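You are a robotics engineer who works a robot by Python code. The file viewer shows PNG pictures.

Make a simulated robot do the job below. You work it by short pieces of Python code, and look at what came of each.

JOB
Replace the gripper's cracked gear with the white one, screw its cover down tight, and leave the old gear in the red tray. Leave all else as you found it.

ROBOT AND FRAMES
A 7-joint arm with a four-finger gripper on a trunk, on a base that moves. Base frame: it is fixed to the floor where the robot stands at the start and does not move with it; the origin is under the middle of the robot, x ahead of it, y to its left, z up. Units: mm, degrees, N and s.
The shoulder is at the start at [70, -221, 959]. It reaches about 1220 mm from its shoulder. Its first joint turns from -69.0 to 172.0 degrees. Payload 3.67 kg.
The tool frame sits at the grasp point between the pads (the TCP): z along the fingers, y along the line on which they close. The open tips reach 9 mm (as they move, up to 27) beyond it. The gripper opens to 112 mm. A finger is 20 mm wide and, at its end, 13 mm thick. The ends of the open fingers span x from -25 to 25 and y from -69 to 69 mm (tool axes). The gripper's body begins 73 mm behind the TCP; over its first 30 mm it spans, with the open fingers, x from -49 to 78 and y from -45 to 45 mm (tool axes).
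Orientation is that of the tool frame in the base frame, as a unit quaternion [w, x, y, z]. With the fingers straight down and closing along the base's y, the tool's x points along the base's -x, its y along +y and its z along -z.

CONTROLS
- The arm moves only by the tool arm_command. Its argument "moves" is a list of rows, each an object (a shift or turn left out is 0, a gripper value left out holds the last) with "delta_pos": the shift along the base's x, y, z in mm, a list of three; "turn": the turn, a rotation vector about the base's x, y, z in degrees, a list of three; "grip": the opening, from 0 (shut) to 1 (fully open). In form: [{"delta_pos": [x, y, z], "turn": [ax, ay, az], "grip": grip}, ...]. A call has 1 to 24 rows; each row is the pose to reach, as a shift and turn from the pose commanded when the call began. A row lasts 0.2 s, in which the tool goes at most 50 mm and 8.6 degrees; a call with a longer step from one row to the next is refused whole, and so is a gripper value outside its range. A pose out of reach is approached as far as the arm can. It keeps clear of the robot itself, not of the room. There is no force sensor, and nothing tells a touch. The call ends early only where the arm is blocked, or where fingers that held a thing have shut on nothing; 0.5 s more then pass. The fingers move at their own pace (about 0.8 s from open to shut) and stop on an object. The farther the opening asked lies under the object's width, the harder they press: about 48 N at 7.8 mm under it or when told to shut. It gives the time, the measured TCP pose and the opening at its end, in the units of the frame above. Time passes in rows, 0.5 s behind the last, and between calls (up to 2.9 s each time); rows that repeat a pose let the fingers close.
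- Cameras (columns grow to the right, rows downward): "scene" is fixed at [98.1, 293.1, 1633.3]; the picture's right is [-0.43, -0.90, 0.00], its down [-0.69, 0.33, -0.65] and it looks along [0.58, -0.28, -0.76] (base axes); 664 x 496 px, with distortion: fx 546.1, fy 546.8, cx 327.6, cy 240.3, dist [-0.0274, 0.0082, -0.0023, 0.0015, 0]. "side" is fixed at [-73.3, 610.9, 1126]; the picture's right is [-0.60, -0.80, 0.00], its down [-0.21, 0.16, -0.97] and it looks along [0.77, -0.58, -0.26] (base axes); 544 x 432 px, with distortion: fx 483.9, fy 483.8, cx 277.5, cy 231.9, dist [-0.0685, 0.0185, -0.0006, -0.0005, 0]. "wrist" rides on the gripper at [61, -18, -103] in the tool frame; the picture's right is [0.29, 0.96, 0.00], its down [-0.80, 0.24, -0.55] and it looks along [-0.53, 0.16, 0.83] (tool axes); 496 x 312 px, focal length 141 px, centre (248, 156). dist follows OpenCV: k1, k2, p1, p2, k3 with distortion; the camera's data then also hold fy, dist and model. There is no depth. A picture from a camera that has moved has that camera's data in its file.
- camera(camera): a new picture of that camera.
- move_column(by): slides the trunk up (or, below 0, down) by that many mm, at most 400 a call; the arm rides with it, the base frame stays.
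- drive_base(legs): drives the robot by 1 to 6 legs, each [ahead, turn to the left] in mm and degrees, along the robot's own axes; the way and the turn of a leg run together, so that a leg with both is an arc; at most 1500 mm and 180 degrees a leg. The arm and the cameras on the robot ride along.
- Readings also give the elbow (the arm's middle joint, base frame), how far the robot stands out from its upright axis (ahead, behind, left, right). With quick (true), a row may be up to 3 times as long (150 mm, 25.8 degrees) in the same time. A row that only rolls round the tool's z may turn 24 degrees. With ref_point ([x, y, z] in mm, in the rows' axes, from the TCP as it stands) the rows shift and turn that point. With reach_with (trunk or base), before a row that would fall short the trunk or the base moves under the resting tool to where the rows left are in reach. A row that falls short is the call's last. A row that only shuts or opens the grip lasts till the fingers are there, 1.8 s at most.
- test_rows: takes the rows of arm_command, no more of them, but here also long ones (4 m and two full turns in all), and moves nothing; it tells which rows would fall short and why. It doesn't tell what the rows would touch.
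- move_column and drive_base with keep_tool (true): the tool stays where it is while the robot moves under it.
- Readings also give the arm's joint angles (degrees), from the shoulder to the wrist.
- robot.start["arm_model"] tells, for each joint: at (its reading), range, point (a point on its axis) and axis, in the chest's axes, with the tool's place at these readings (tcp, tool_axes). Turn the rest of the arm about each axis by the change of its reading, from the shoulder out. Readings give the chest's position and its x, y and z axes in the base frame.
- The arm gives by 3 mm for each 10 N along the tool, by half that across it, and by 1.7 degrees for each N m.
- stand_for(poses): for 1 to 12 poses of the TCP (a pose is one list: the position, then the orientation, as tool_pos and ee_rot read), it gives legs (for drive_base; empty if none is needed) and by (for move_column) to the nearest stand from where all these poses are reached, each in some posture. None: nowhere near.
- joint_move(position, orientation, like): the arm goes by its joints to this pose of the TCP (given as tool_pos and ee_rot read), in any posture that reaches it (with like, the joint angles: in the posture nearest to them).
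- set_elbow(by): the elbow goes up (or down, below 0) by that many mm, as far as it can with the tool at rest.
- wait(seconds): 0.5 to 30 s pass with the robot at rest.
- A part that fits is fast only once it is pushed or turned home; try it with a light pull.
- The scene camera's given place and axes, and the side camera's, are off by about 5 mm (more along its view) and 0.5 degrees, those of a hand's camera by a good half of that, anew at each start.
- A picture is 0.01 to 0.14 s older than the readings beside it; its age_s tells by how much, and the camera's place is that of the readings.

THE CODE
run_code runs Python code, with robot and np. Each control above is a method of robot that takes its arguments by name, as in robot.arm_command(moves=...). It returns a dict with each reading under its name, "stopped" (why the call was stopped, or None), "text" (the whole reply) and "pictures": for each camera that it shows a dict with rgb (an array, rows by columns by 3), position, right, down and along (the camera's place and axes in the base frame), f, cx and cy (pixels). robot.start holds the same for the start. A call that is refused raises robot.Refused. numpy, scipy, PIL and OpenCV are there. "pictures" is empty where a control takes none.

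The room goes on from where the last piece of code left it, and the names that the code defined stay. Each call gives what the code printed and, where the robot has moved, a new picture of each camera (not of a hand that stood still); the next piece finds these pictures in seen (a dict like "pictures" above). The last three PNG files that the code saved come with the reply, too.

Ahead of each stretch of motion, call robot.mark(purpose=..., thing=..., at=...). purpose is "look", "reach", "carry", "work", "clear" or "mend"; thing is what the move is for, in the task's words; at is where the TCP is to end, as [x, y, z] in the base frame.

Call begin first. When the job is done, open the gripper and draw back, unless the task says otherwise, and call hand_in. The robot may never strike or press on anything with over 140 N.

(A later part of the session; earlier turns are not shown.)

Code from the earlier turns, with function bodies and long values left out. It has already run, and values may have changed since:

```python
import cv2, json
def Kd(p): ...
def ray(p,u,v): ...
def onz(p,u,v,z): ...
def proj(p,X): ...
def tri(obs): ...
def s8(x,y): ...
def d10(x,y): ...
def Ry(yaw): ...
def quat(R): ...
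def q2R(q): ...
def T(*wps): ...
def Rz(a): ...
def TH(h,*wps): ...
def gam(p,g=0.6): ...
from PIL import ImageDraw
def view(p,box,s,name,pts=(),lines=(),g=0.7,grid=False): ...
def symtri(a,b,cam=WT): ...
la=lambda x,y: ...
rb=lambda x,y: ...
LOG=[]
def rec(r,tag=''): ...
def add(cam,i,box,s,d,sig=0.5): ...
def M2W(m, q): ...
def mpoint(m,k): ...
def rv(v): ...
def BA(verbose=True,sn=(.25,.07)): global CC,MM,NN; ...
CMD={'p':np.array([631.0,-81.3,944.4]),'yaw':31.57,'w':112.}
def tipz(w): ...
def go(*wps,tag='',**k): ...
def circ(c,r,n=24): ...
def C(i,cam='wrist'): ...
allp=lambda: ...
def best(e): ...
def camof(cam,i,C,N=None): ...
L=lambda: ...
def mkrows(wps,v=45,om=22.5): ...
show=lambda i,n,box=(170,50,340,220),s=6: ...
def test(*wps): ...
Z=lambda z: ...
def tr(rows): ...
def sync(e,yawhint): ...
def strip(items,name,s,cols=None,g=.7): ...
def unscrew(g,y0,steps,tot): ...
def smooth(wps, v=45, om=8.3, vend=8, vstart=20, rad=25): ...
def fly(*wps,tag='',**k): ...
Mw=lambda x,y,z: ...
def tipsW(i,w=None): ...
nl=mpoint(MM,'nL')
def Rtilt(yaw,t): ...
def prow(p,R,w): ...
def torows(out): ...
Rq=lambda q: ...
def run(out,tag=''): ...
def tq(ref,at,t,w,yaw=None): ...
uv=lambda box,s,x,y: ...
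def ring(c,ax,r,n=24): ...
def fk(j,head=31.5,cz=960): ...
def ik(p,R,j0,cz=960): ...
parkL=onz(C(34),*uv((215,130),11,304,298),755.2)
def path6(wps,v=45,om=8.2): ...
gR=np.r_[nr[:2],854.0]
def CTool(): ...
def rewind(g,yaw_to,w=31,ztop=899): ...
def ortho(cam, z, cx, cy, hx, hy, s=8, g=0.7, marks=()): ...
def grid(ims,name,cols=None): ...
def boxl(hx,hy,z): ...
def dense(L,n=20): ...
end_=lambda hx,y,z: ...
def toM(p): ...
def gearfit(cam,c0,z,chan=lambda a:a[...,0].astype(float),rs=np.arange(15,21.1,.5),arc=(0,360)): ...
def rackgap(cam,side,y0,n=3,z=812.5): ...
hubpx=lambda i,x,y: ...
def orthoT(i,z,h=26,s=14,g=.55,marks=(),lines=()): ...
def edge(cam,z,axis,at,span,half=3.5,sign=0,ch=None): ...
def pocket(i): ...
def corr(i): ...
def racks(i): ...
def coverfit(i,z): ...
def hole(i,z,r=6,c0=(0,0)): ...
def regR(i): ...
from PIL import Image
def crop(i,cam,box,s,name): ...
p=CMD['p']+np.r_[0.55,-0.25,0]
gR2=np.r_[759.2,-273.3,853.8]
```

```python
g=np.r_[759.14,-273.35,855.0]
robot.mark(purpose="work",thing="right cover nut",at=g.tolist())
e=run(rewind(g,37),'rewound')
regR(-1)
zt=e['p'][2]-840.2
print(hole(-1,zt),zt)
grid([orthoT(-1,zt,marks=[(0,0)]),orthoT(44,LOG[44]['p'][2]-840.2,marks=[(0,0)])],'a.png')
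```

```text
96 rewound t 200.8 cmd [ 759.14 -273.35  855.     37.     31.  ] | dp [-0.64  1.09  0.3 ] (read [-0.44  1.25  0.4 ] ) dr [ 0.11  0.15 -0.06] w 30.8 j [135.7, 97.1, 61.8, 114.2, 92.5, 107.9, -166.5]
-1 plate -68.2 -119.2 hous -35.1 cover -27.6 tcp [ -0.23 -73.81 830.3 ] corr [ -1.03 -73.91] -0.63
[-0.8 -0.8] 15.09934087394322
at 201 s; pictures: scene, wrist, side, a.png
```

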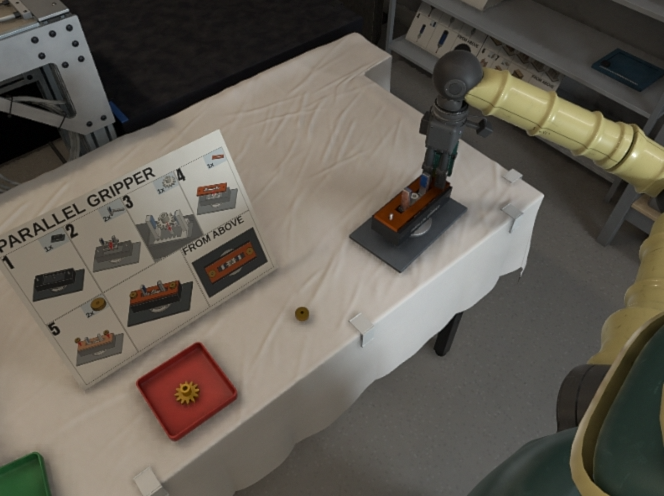

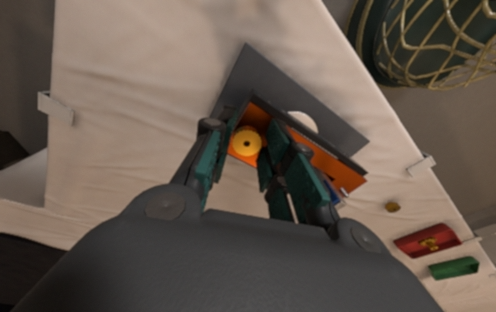

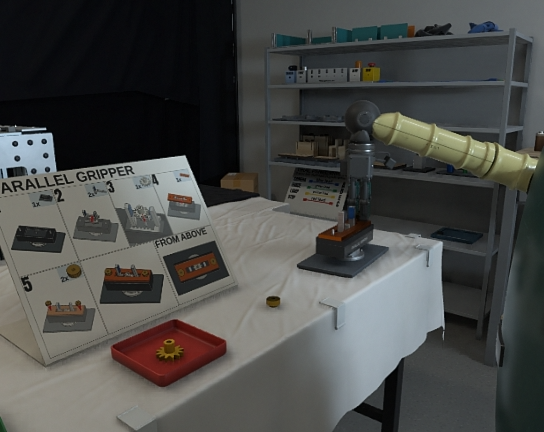

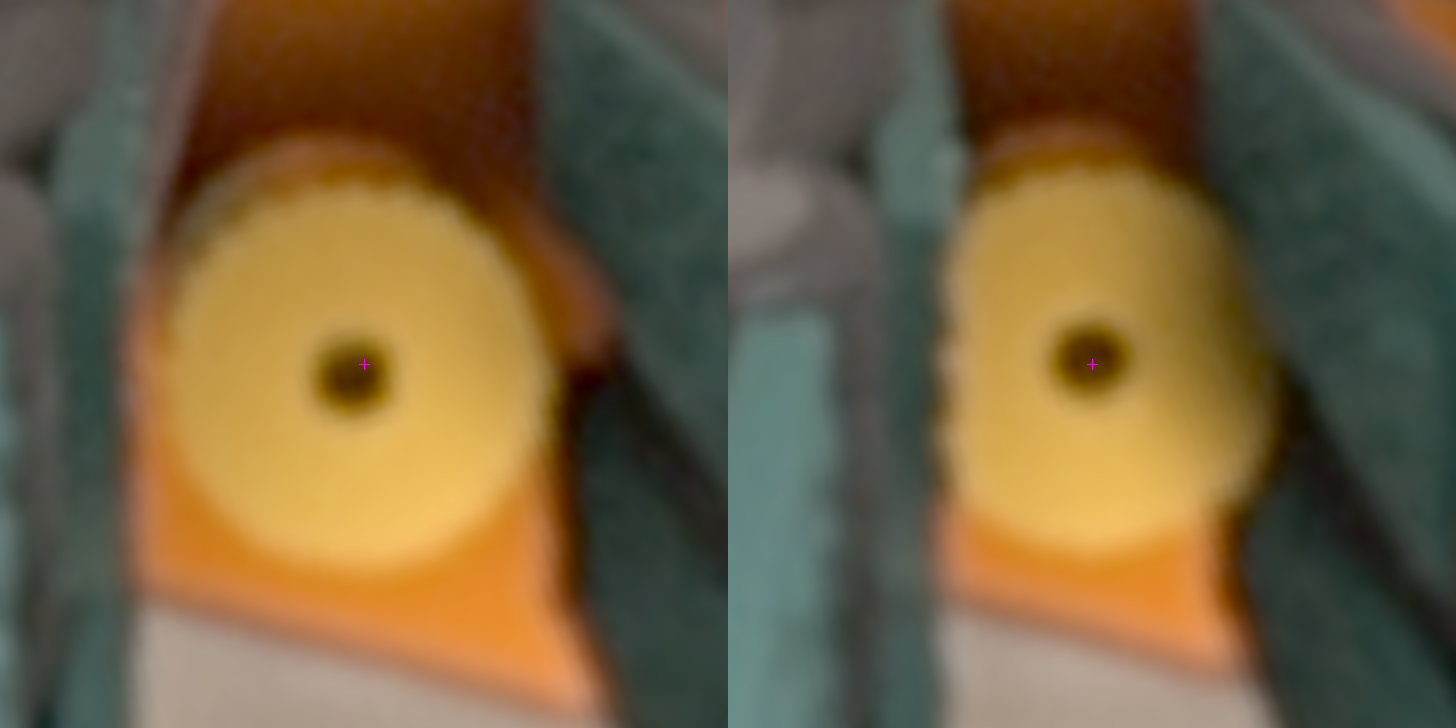

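```python
def stroke(g,y0,y1,w=19,dz=-1,tag=''):
    return go((g,y0,w),(g+Z(dz),y0-8,w),(g+Z(dz),y1,w),tag=tag)
e=stroke(g,37,-263,tag='nutR in 600')
e=run(rewind(g,37),'rewound')
regR(-1)
zt=e['p'][2]-839.4
print(hole(-1,zt),zt)
grid([orthoT(-2,LOG[-2]['p'][2]-839.4,marks=[(0,0)]),orthoT(-1,zt,marks=[(0,0)])],'a.png')
```

```text
97 nutR in 600 t 204.4 cmd [ 759.14 -273.35  854.   -263.     19.  ] | dp [ 0.82  0.61 -0.62] (read [-0.04  0.55 -0.1 ] ) dr [-0.12  0.2  -0.2 ] w 22.2 j [136.7, 97.1, 60.6, 114.2, 92.3, 107.9, 133.6]
98 rewound t 208.8 cmd [ 759.14 -273.35  855.     37.     31.  ] | dp [-0.26 -0.75 -1.12] (read [-0.74 -0.55 -0.7 ] ) dr [0.23 0.23 0.26] w 31.1 j [137.9, 97.3, 59.7, 114.3, 92.3, 108.1, -166.8]
-1 plate -69.2 -119.5 hous -36.2 cover -28.6 tcp [ -0.55 -75.6  828.88] corr [ -0.35 -75.4 ] 0.15
[-0.6  1. ] 14.476535777190747
at 209 s; pictures: scene, wrist, side, a.png
```

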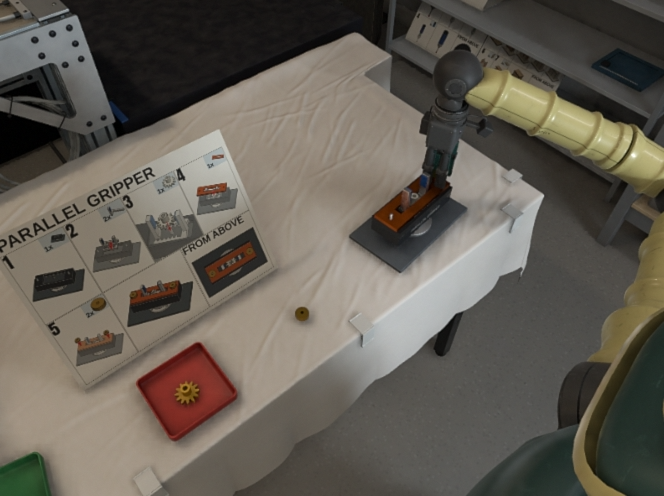

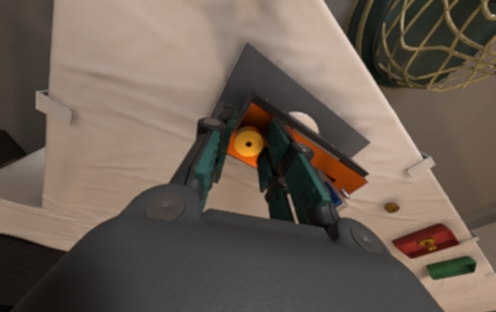

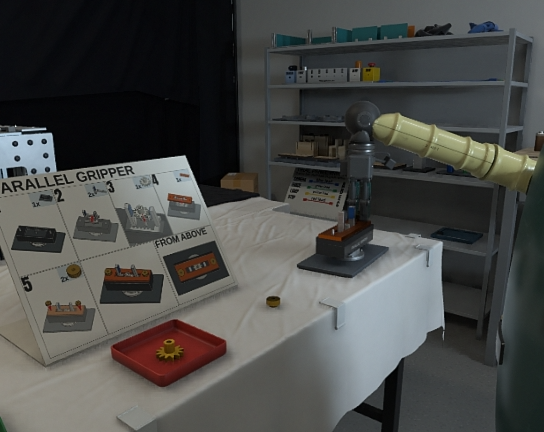

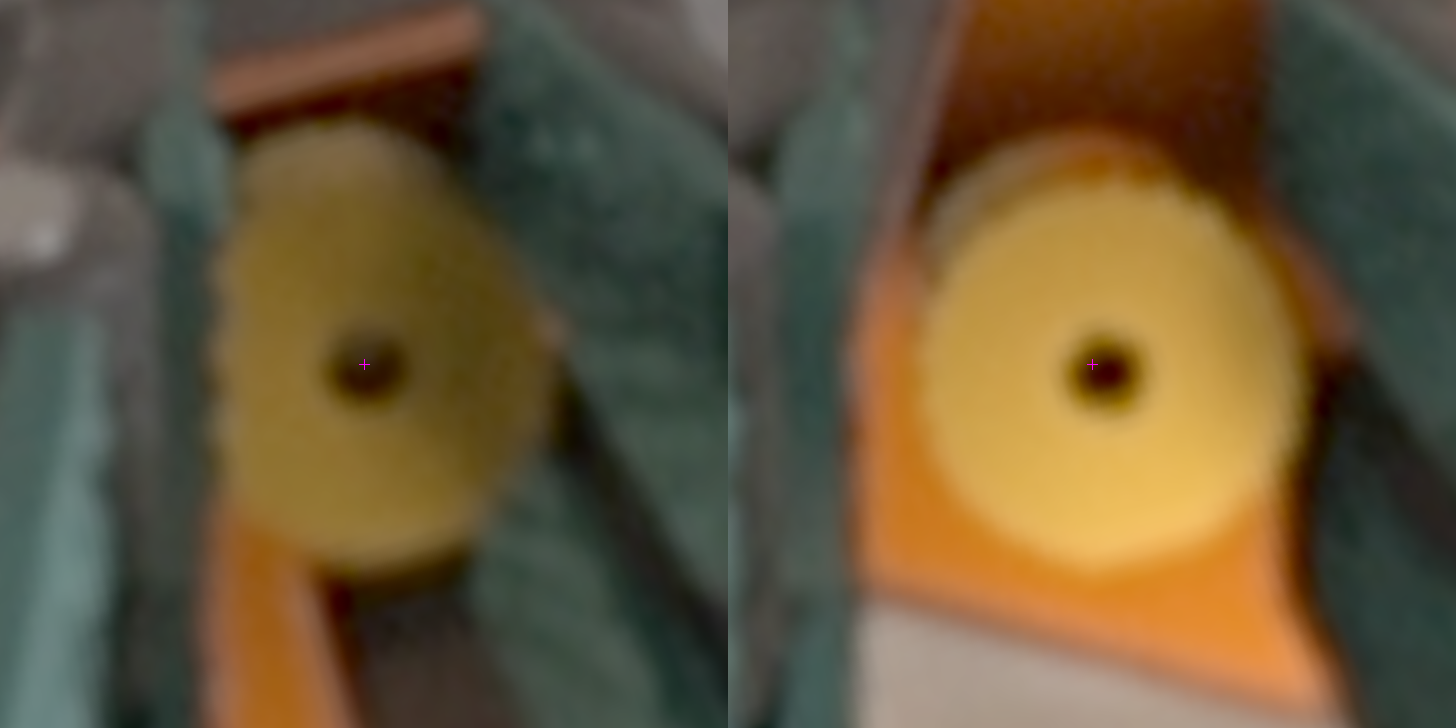

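```python
def holepic(i,top,h=7,s=14,g=.5):
    zt=LOG[i]['p'][2]-top; c0=hole(i,zt)
    c=CTool();c['rgb']=LOG[i]['wrist']['rgb'];a=(np.arange(2*h*s)+.5)/s-h
    X,Y=np.meshgrid(-a+c0[0],a+c0[1],indexing='ij');q=proj(c,np.c_[X.ravel(),Y.ravel(),np.full(X.size,zt)]).reshape(X.shape+(2,)).astype(np.float32)
    im=Image.fromarray(cv2.remap(gam(c,g),q[...,0],q[...,1],cv2.INTER_CUBIC));ImageDraw.Draw(im).text((3,3),str(i%len(LOG)),fill=(255,255,255));return im
grid([holepic(i,t) for i,t in ((36,837),(39,837.8),(41,838.7),(43,839.5),(45,840.3),(95,840.2),(97,839.4))]+[holepic(i,t) for i,t in ((38,837.8),(40,838.7),(42,839.5),(44,840.3),(94,841),(96,840.2),(98,839.4))],'a.png',cols=7)
```

```text
at 209 s; pictures: a.png
```

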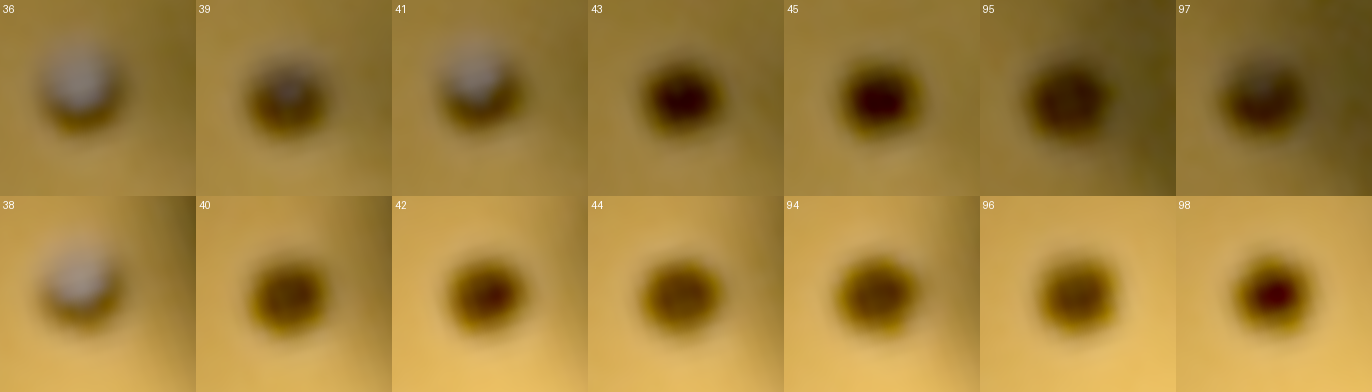

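```python
e=stroke(g,37,-263,tag='nutR in 900')
assert abs(e['dr'][2])<0.8
g=np.r_[759.14,-273.35,854.8]
e=run(rewind(g,37),'rewound')
print(hole(-1,e['p'][2]-838.6))
e=stroke(g,37,-263,tag='nutR in 1200')
grid([holepic(i,t) for i,t in ((36,837),(39,837.8),(41,838.7),(99,838.6),(100,838.6),(101,837.8))],'a.png',cols=6)
```

```text
99 nutR in 900 t 212.4 cmd [ 759.14 -273.35  854.   -263.     19.  ] | dp [ 0.56 -0.21 -1.85] (read [ 0.46 -0.45 -1.6 ] ) dr [ 0.3   0.2  -0.18] w 22.3 j [138.4, 97.4, 59.1, 114.3, 92.2, 107.9, 133.7]
100 rewound t 216.8 cmd [ 759.14 -273.35  854.8    37.     31.  ] | dp [ 1.    0.44 -1.35] (read [ 1.36  0.95 -0.6 ] ) dr [ 0.01  0.01 -0.09] w 30.4 j [138.3, 97.2, 59.2, 114.3, 92.1, 108.0, -166.4]
[0.7 0.5]
101 nutR in 1200 t 220.5 cmd [ 759.14 -273.35  853.8  -263.     19.  ] | dp [0.15 1.11 0.07] (read [-0.44  0.25  0.7 ] ) dr [ 0.24  0.23 -0.3 ] w 22.2 j [138.7, 97.5, 58.7, 114.1, 92.1, 107.9, 133.6]
at 220 s; pictures: scene, wrist, side, a.png
```

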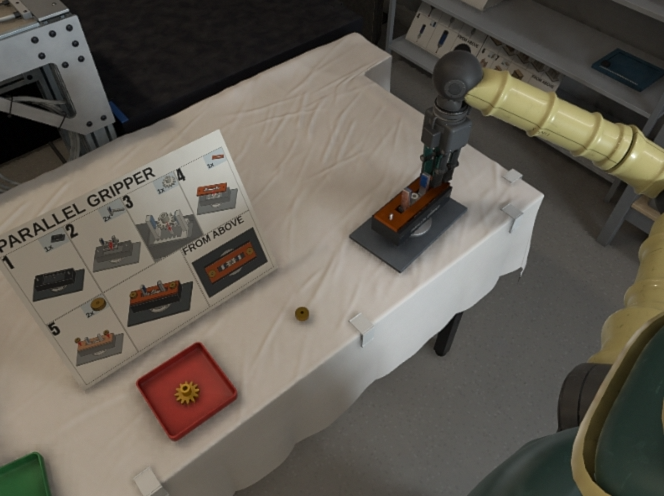

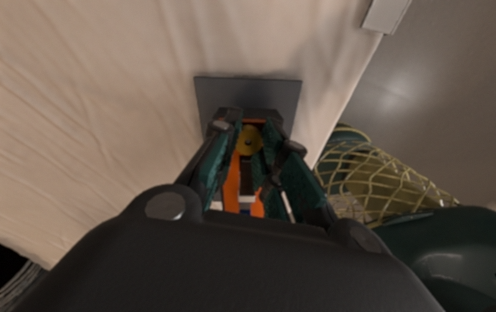

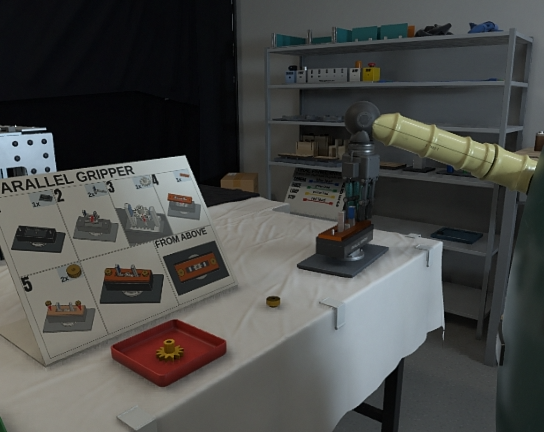

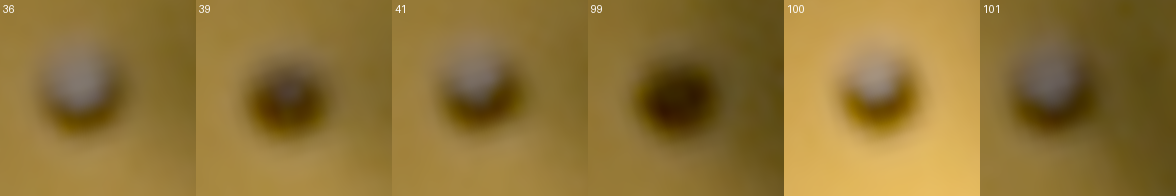

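```python
g=np.r_[759.14,-273.35,854.2]
e=run(rewind(g,37),'rewound')
print(hole(-1,e['p'][2]-837.8)); regR(-1)
e=stroke(g,37,-163,dz=-0.6,tag='nutR in 1400')
grid([holepic(i,t) for i,t in ((36,837),(38,837.8),(102,837.8),(103,837.2))],'a.png',cols=4)
```

```text
102 rewound t 224.8 cmd [ 759.14 -273.35  854.2    37.     31.  ] | dp [-0.3   0.61 -0.86] (read [-0.24  0.25 -0.1 ] ) dr [-0.08  0.06  0.23] w 31.2 j [138.5, 97.2, 59.0, 114.4, 91.9, 108.1, -166.6]
[-0.5  0.5]
-1 plate -69.3 -119.1 hous -36.2 cover -28.6 tcp [ -0.08 -74.47 828.34] corr [  0.22 -74.67] 0.62
103 nutR in 1400 t 227.6 cmd [ 759.14 -273.35  853.6  -163.     19.  ] | dp [-1.01  1.14 -0.25] (read [-0.44  0.25  0.5 ] ) dr [-0.06  0.28  0.1 ] w 22.8 j [138.8, 97.3, 58.6, 114.2, 92.1, 108.1, 33.4]
at 228 s; pictures: scene, wrist, side, a.png
```

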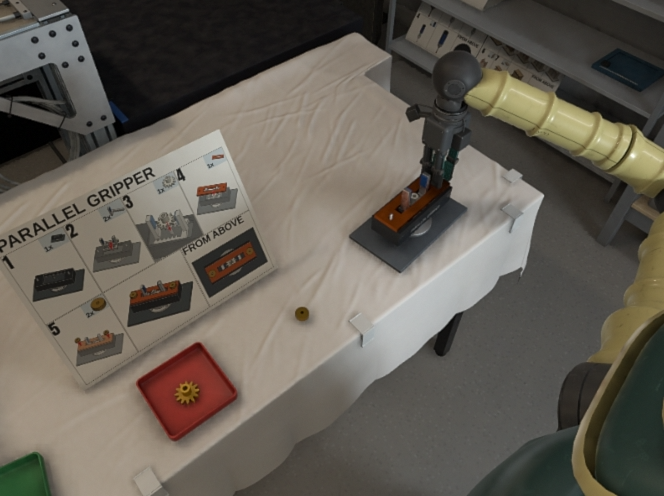

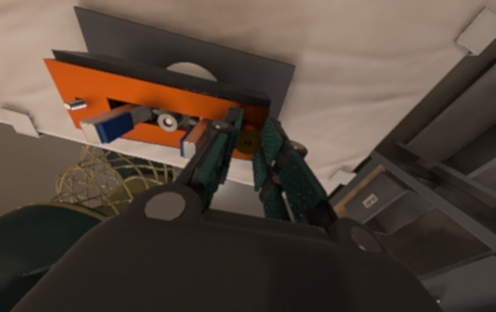

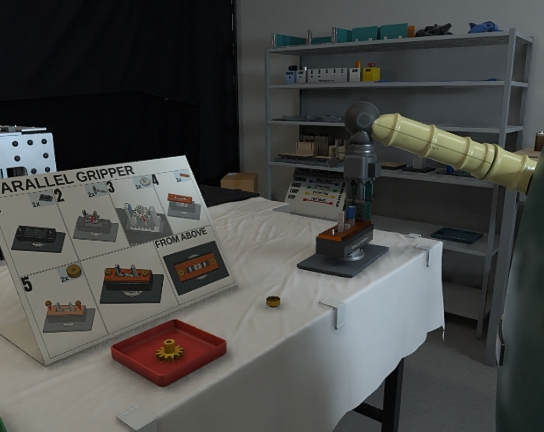

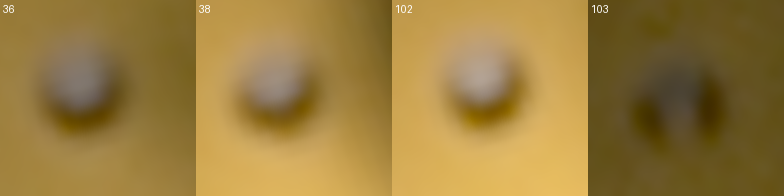

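```python
def moved(i,j=-1):
    out=[]
    for cam,box in (('scene',(345,225,410,278)),('side',(292,255,395,282))):
        a=LOG[i][cam]['rgb'].astype(np.float32).mean(2)[box[1]:box[3],box[0]:box[2]];b=LOG[j][cam]['rgb'].astype(np.float32).mean(2)[box[1]:box[3],box[0]:box[2]]
        W=np.eye(2,3,dtype=np.float32);cc,W=cv2.findTransformECC(a,b,W,cv2.MOTION_TRANSLATION,(3,100,1e-6),None,3);out.append((cam,np.round(W[:,2],2),round(cc,3)))
    return out
p=CMD['p'].copy()
e=go((p,-163,12),(p,-193,12),tag='nutR 1430',om=15)
print(moved(92))
```

```text
104 nutR 1430 t 228.9 cmd [ 759.14 -273.35  853.6  -193.     12.  ] | dp [-0.63  0.35 -0.06] (read [-0.54  0.25  0.4 ] ) dr [-0.06  0.07 -0.08] w 22.8 j [138.8, 97.4, 58.6, 114.2, 91.9, 108.1, 63.5]
[('scene', array([-0.02,  0.02], dtype=float32), 1.0), ('side', array([-0.06, -0.  ], dtype=float32), 1.0)]
at 229 s; pictures: scene, wrist, side
```

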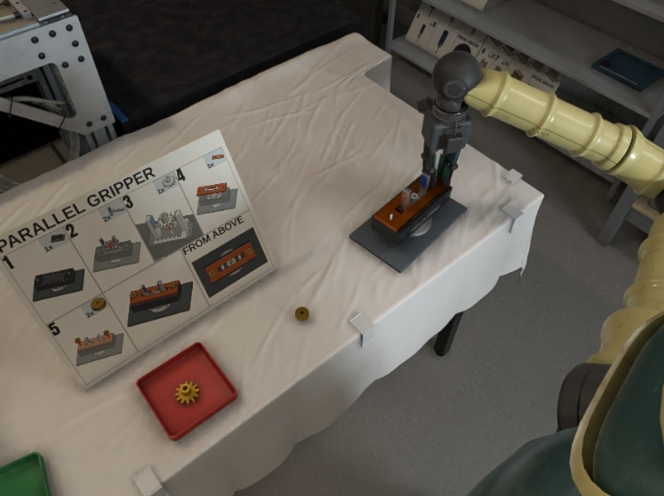

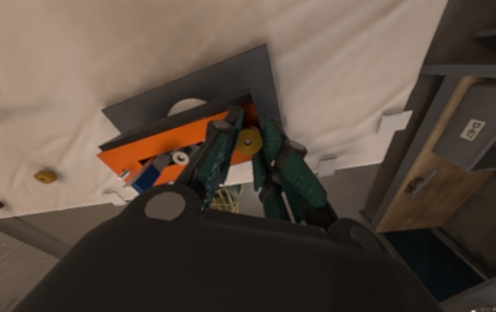

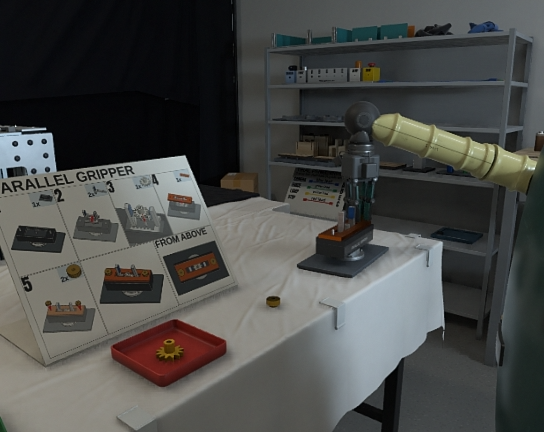

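```python
for y in (-223,-253):
    e=go((p,y,12),tag='nutR %d'%(1237-y),om=15)
    m=moved(92);print(m)
    if abs(e['dr'][2])>0.7 or abs(m[0][1]).max()>0.4: break
```

```text
105 nutR 1460 t 229.7 cmd [ 759.14 -273.35  853.6  -223.     12.  ] | dp [-0.38  0.76 -0.24] (read [-0.74 -0.05  0.1 ] ) dr [-0.03  0.13  0.56] w 22.8 j [138.9, 97.4, 58.6, 114.2, 92.0, 108.1, 92.8]
[('scene', array([-0.03,  0.01], dtype=float32), 1.0), ('side', array([-0.05, -0.01], dtype=float32), 1.0)]
106 nutR 1490 t 230.4 cmd [ 759.14 -273.35  853.6  -253.     12.  ] | dp [-0.78  0.31 -0.09] (read [-0.64 -0.25  0.2 ] ) dr [0.28 0.26 1.73] w 23.6 j [138.9, 97.5, 58.6, 114.1, 92.1, 108.0, 121.6]
[('scene', array([-0.  ,  0.02], dtype=float32), 1.0), ('side', array([-0.05, -0.03], dtype=float32), 1.0)]
at 230 s; pictures: scene, wrist, side
```

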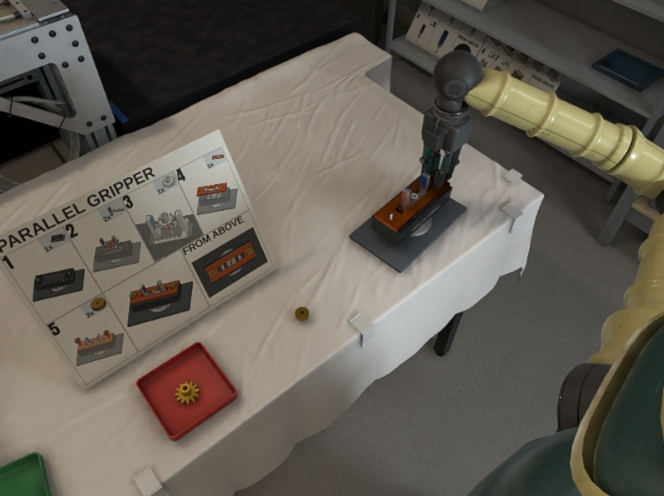

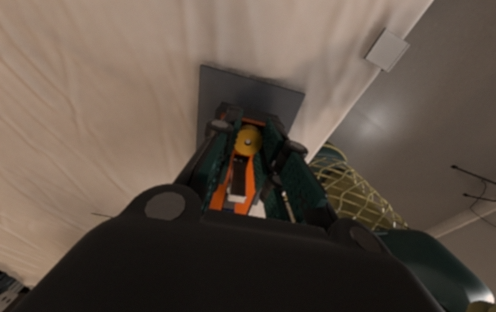

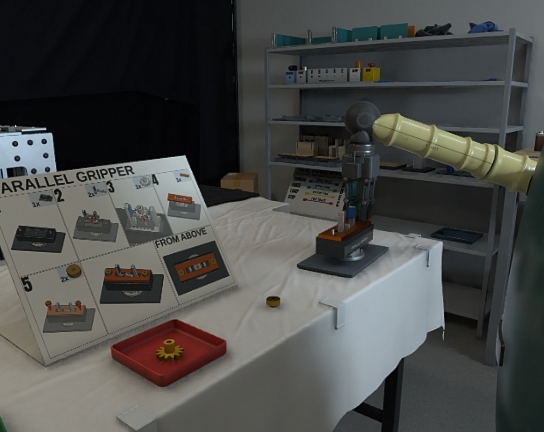

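```python
e=go((p,-265,12),tag='nutR 1502',om=12)
print(moved(92))
grid([orthoT(i,LOG[i]['p'][2]-837,h=20,s=12,marks=[(0,0)]) for i in (105,106,107)],'a.png')
```

```text
107 nutR 1502 t 231.0 cmd [ 759.14 -273.35  853.6  -265.     12.  ] | dp [-0.67  0.18 -0.96] (read [-0.74 -0.15  0.2 ] ) dr [0.01 0.15 0.9 ] w 23.6 j [138.9, 97.5, 58.6, 114.2, 91.9, 108.1, 134.4]
[('scene', array([-0.01,  0.02], dtype=float32), 1.0), ('side', array([-0.05, -0.02], dtype=float32), 1.0)]
at 231 s; pictures: scene, wrist, side, a.png
```

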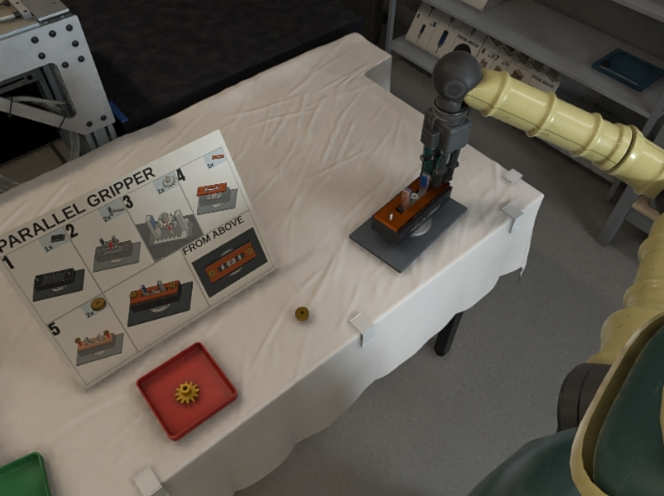

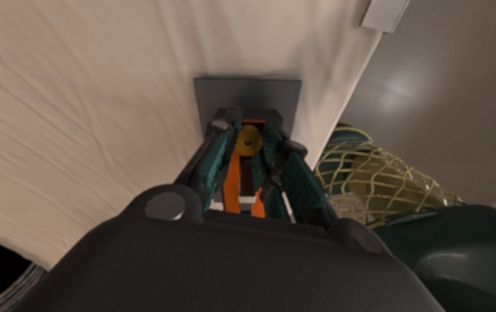

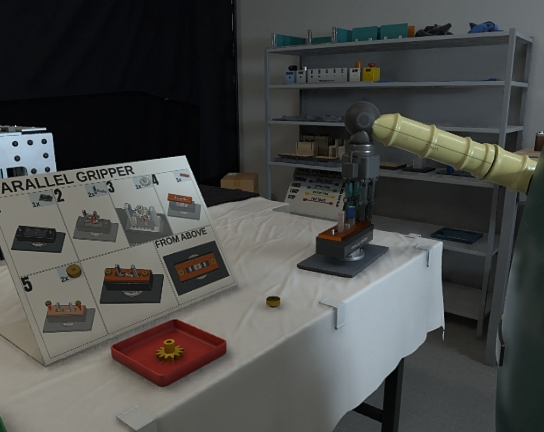

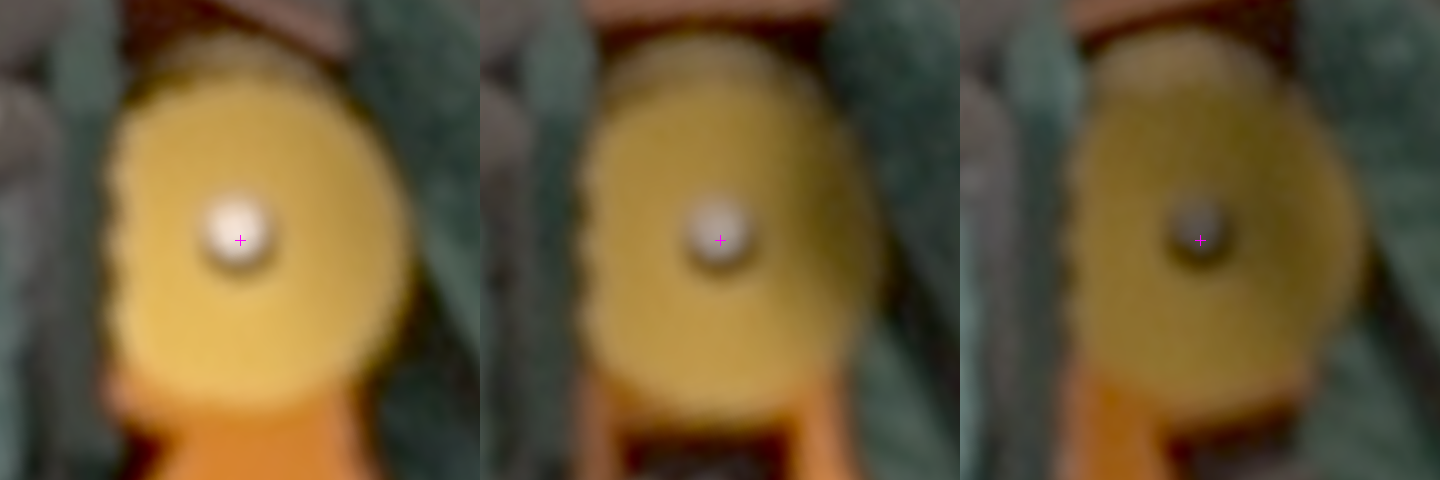

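```python
print(parkL)
pk=np.r_[parkL[:2],768.7]
for yl in (37,45,50,55,60):
    print(yl,test((np.r_[gR[:2],900],-248,34),(pk+Z(100),-140,34),(pk,-100,34),(pk+Z(100),-60,19),(np.r_[nl[:2],900],20,19),(np.r_[nl[:2],854],yl,19))[:300])
view(C(-1,'scene'),(282,294,322,334),16,'a.png',[np.r_[parkL[:2],755.2]],[circ(np.r_[parkL[:2],755.2],12)])
view(C(-1,'side'),(253,282,293,322),16,'b.png',[np.r_[parkL[:2],755.2]],[circ(np.r_[parkL[:2],755.2],12)])
```

```text
[617.25  98.91 755.2 ]
37 every row is in reach
45 every row is in reach
50 every row is in reach
55 every row is in reach
60 every row is in reach
at 231 s; pictures: scene, wrist, side, a.png, b.png
```

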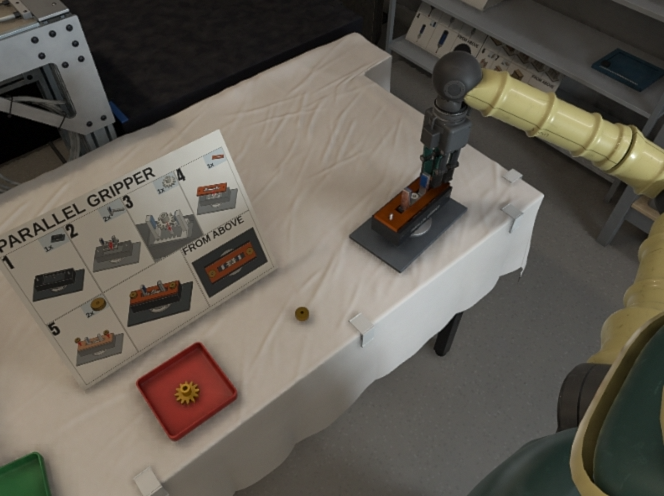

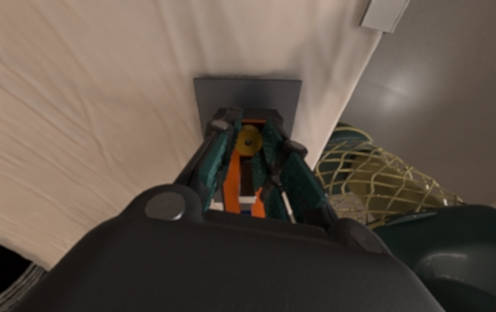

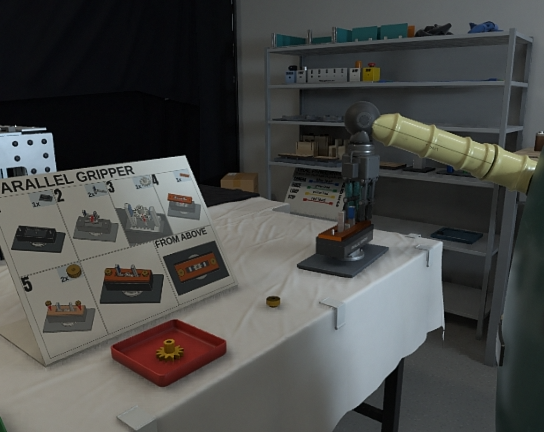

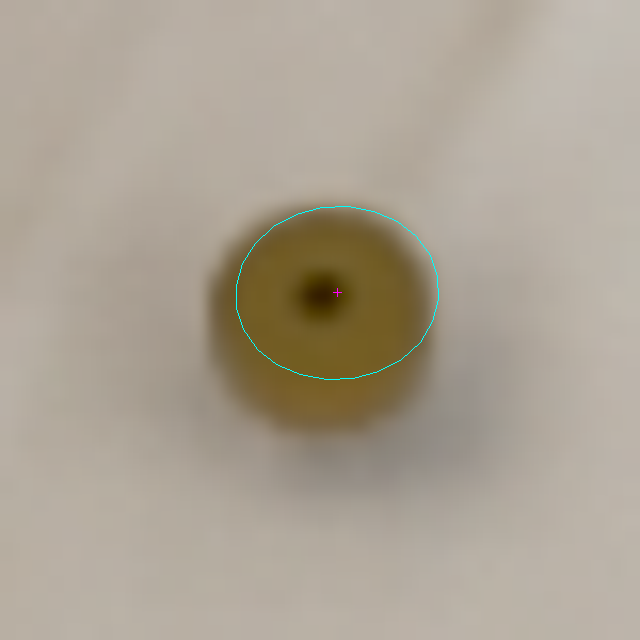

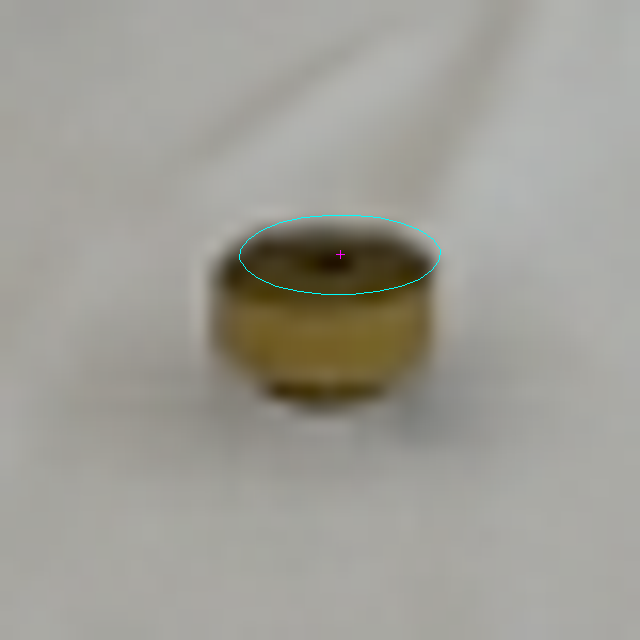

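```python
print(onz(C(-1,'scene'),282+320/16-.5,294+294/16-.5,755.2))
pk=np.r_[617.6,99.9,768.7]
robot.mark(purpose="clear",thing="right cover nut",at=[759.1,-273.4,880])
p=CMD['p'].copy()
e=go((p,-263.5,31),tag='release nut R')
robot.mark(purpose="reach",thing="left cover nut",at=pk.tolist())
e=fly((np.r_[p[:2],878],-255,31),(np.r_[p[:2],925],-238,33),(np.r_[672,-50,915],-168,38),(pk+Z(75),-112,38),(pk+Z(22),-95,38),rad=30,tag='above nut L')
zt=e['p'][2]-755.2;print(hole(-1,zt),zt)
grid([orthoT(-1,zt,marks=[(0,0)]),orthoT(108,LOG[108]['p'][2]-837,marks=[(0,0)])],'a.png')
```

```text
[617.89 100.84 755.2 ]
108 release nut R t 231.8 cmd [ 759.14 -273.35  853.6  -263.5    31.  ] | dp [ 0.45 -0.11 -0.87] (read [ 0.56 -0.25 -1.1 ] ) dr [ 0.18  0.16 -0.18] w 31.2 j [138.9, 97.4, 58.6, 114.1, 92.1, 108.0, 134.0]
109 above nut L t 237.1 cmd [617.6  99.9 790.7 -95.   38. ] | dp [0.37 1.07 0.01] (read [1.2 1.4 0.9] ) dr [-0.1  -0.05 -0.3 ] w 37.3 j [119.2, 58.3, 62.0, 127.2, 100.4, 79.2, 11.0]
[ 1.  -0.1] 35.50688994202403
at 237 s; pictures: scene, wrist, side, a.png
```

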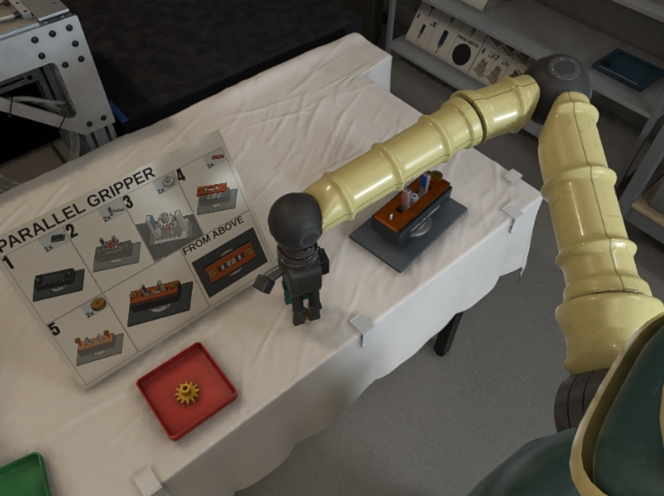

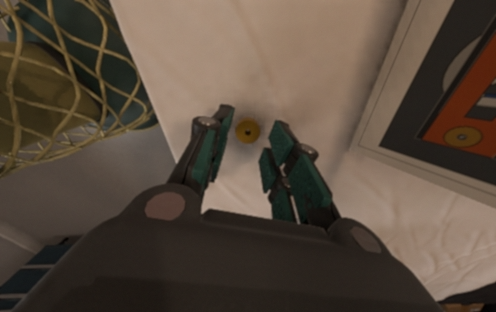

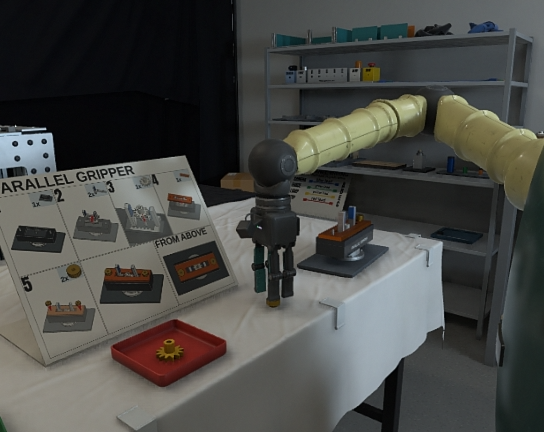

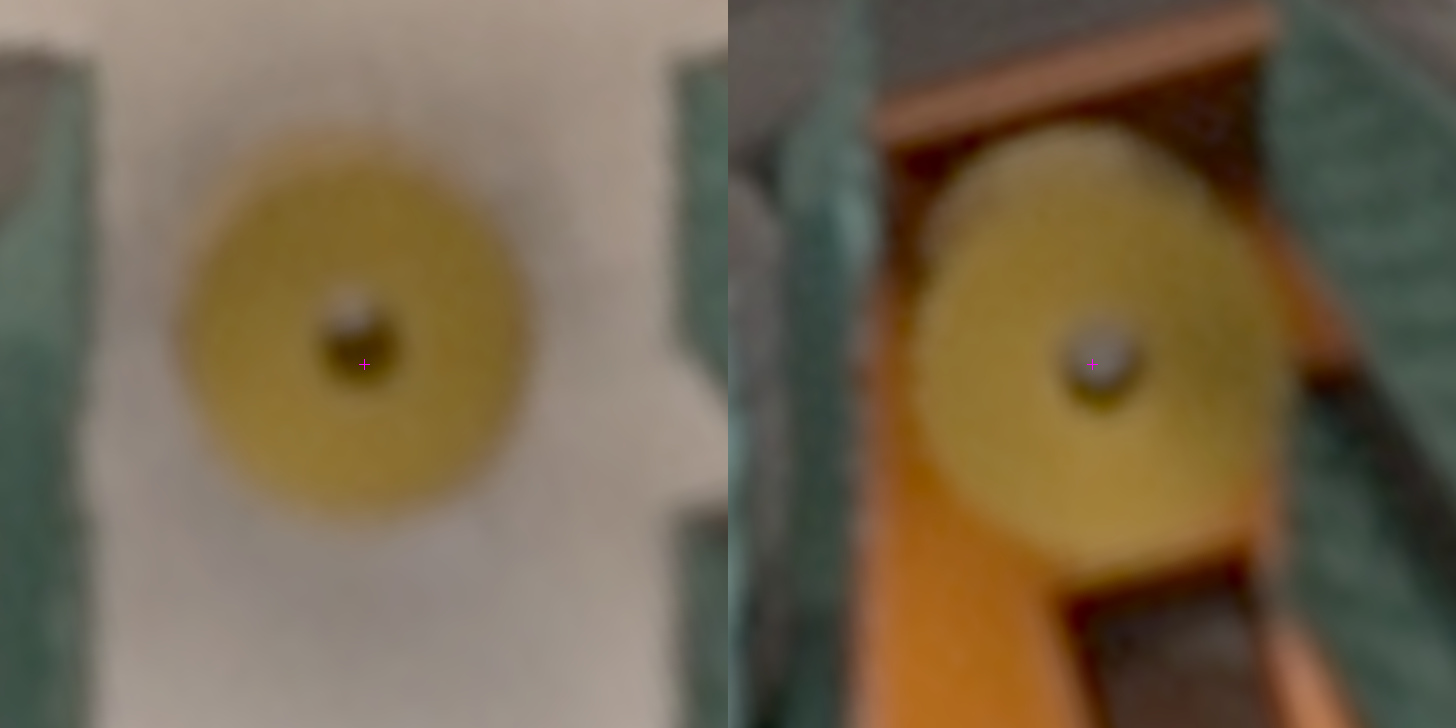

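```python
pk=np.r_[617.6,101.5,768.9]
robot.mark(purpose="reach",thing="left cover nut",at=pk.tolist())
e=go((pk+Z(9),-87,36),(pk+Z(3),-80,34),(pk,-76,33),tag='around nut L')
zt=e['p'][2]-755.2;h=hole(-1,zt);print(h,zt)
if abs(h[0]-.2)<1.6 and abs(h[1])<2.5 and 11.5<zt<15:
    e=go((pk,-76,19),tag='grip nut L');zt=e['p'][2]-755.2;print(hole(-1,zt),zt)
grid([orthoT(-2,LOG[-2]['p'][2]-755.2,marks=[(0,0)]),orthoT(-1,zt,marks=[(0,0)])],'a.png')
```

```text
110 around nut L t 238.1 cmd [617.6 101.5 768.9 -76.   33. ] | dp [-1.43  0.06  0.07] (read [-0.9  0.2  0. ] ) dr [-0.17  0.05 -0.25] w 34.0 j [116.5, 58.2, 62.3, 127.4, 98.2, 78.3, -7.2]
[-0.6  0.7] 13.765336957424552
111 grip nut L t 238.6 cmd [617.6 101.5 768.9 -76.   19. ] | dp [-0.57 -0.15 -0.82] (read [-0.6 -0.1 -0.5] ) dr [-0.22  0.1   0.28] w 22.0 j [116.5, 58.3, 62.3, 127.4, 98.2, 78.2, -7.8]
[ 0.2 -0.6] 12.878510781628165
at 239 s; pictures: scene, wrist, side, a.png
```

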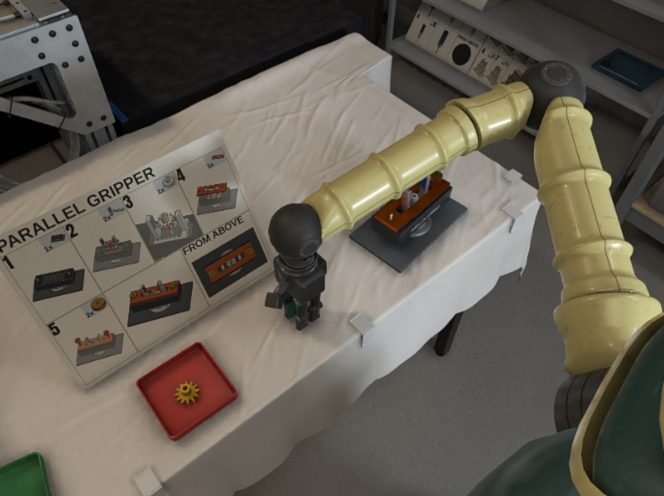

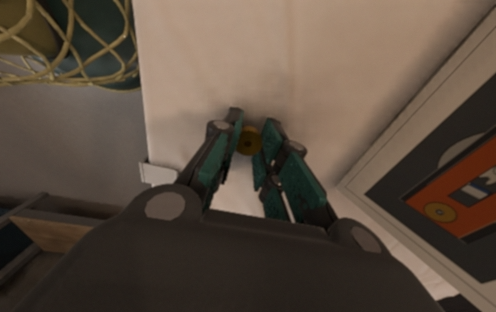

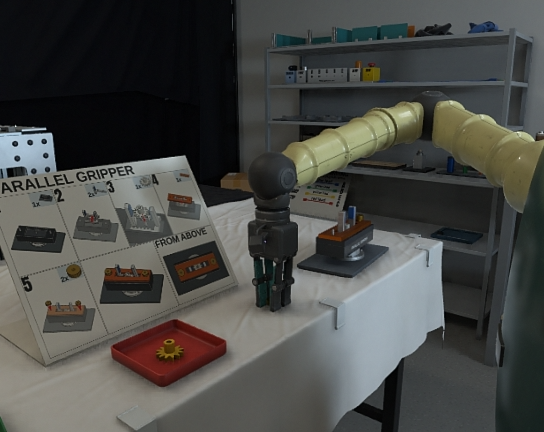

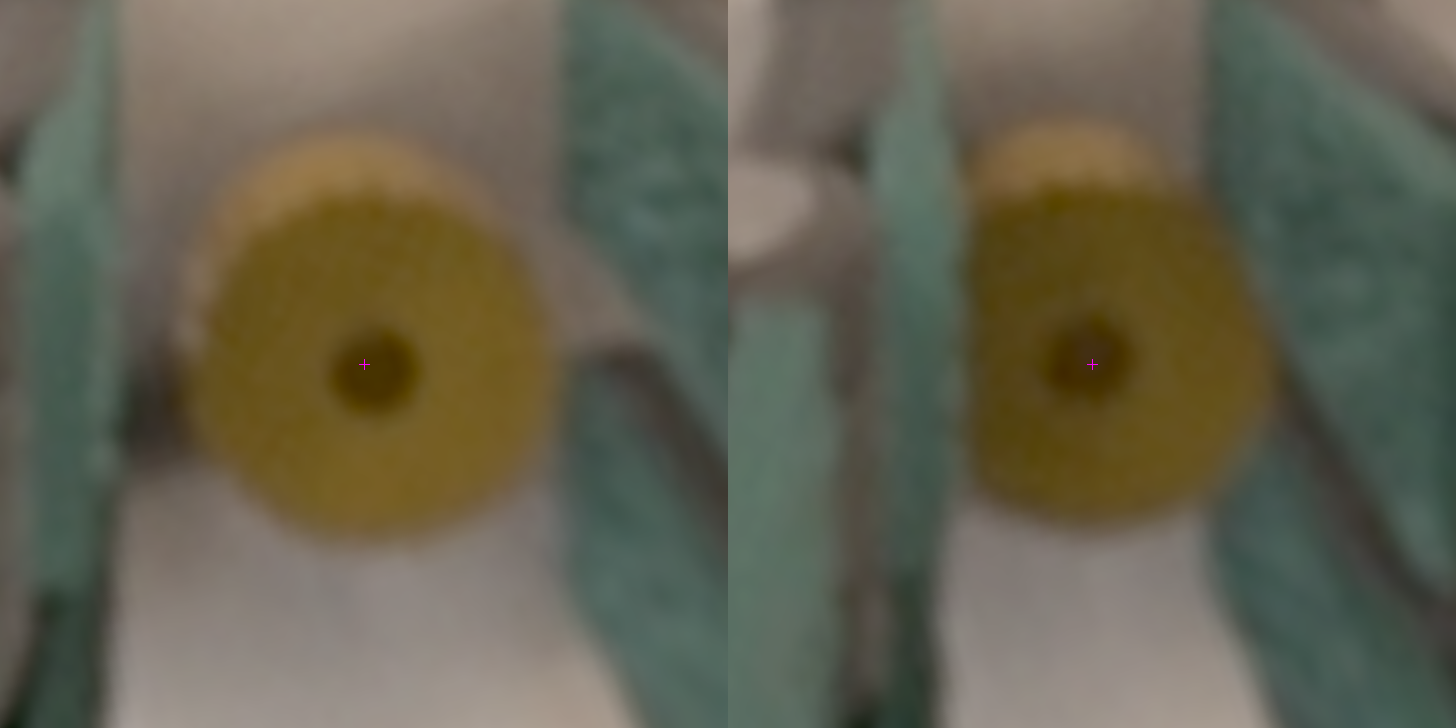

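```python
def regL(i,top=None):
    c=C(i)
    a=edge(c,749.7,1,119.3,(-64,-40),sign=1);b=edge(c,749.7,0,-69,(50,110),sign=-1)
    hx=edge(c,813.2,0,-35.5,(55,85),half=2.5,sign=-1)
    cx_=edge(c,813.3,0,-29,(55,85),half=2.5,sign=1,ch=np.array([1,0,-1.]))
    p=toM(LOG[i]['p']+LOG[i]['R']@[0,0,25])
    zt=13 if top is None else LOG[i]['p'][2]-top
    h=hole(i,zt);n=toM(LOG[i]['p']+LOG[i]['R']@np.r_[h,25])
    print(i,'plate',round(b,2),round(a,2),'hous',round(hx,2),'cover',round(cx_,2),'tcp',p,'corr',p[:2]-[b+69,a-119.3],round(p[0]-hx-35.5,2),'hole',h,'nut corr',n[:2]-[b+69,a-119.3])
for k in range(2,24): print(k,LOG[k]['tag'],LOG[k]['cmd'],toM(LOG[k]['p']+LOG[k]['R']@[0,0,20]),LOG[k]['w'])
regL(12,838.5);regL(17,839.5)
grid([ortho(C(i),749.7,-30,80,60,60,5,marks=[(-69,119.3),(-40,119.3),(-69,50)]) for i in (12,17)],'a.png')
strip([(LOG[i]['wrist'],(170,30,340,200)) for i in (12,17)],'b.png',4)
```

```text
2 way to nut L [ 697.  -122.   922.   -68.6   46. ] [ -2.58  87.79 901.7 ] 46.3
3 around nut L [ 704.  -133.4  856.  -158.6   36. ] [ -0.99  74.75 834.95] 37.2
4 grip nut L [ 704.1 -133.5  855.5 -158.6   14. ] [  0.6   75.54 834.84] 22.3
5 nut L 90 [ 704.1 -133.5  855.5  -68.6   14. ] [ -0.32  75.11 835.17] 21.8
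6 nut L 270 [ 704.1 -133.5  860.5  111.4   14. ] [  0.49  76.32 836.37] 21.8
7 nut L 360 [ 704.1 -133.5  860.5  201.4   14. ] [  0.05  75.6  836.23] 21.8
8 rewound [ 704.1 -133.5  856.7 -158.6   33. ] [  2.72  76.71 844.12] 32.6
9 winding [ 704.1 -133.5  899.5   41.4   33. ] [ -1.13  72.63 878.89] 32.6
10 rewound [ 704.1 -133.5  856.7 -158.6   33. ] [ -0.76  74.14 835.27] 32.6
11 nut L 450 [ 704.1 -133.5  861.5  -68.6   14. ] [ -0.86  74.7  836.92] 21.7
12 nut L 540 [ 704.1  -133.5   861.85   21.4    14.  ] [  0.03  75.27 837.3 ] 21.7
13 nut L 630 [ 704.1 -133.5  862.2  111.4   14. ] [  0.54  75.84 837.47] 21.7
14 nut L 716 [ 704.1 -133.5  862.2  197.    14. ] [  0.4   76.01 838.09] 21.7
15 rewound [ 704.1 -133.5  857.7 -158.6   32. ] [ -0.17  75.75 837.7 ] 31.7
16 un 806 [ 704.1  -133.5   862.45  -68.6    14.  ] [  0.18  75.49 838.37] 22.1
17 un 896 [ 704.1  -133.5   862.45   21.4    14.  ] [  0.43  75.29 838.47] 22.1
18 un 986 [ 704.1  -133.5   862.45  111.4    14.  ] [  0.2   75.18 839.26] 22.1
19 un 1071 [ 704.1  -133.5   862.45  197.     14.  ] [  0.86  75.69 839.39] 22.1
20 rewound [ 704.1 -133.5  858.7 -158.6   32. ] [ -0.81  75.88 838.59] 31.7
21 un 1161 [ 704.1  -133.5   863.45  -68.6    14.  ] [  0.09  74.83 838.98] 22.1
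22 un 1341 [ 704.1  -133.5   863.45  111.4    14.  ] [  0.12  75.12 840.08] 22.1
23 un 1426 [ 704.1  -133.5   863.45  197.     14.  ] [ -0.06  75.02 840.38] 22.1
12 plate -68.9 120.0 hous -35.7 cover -28.5 tcp [  0.02  75.26 832.3 ] corr [-0.08 74.56] 0.22 hole [2.8 5.9] nut corr [-2.92 80.44]
17 plate -68.6 120.1 hous -35.4 cover -28.2 tcp [  0.42  75.28 833.47] corr [ 0.02 74.48] 0.32 hole [2.8 5.9] nut corr [-2.81 80.36]
at 239 s; pictures: a.png, b.png
```

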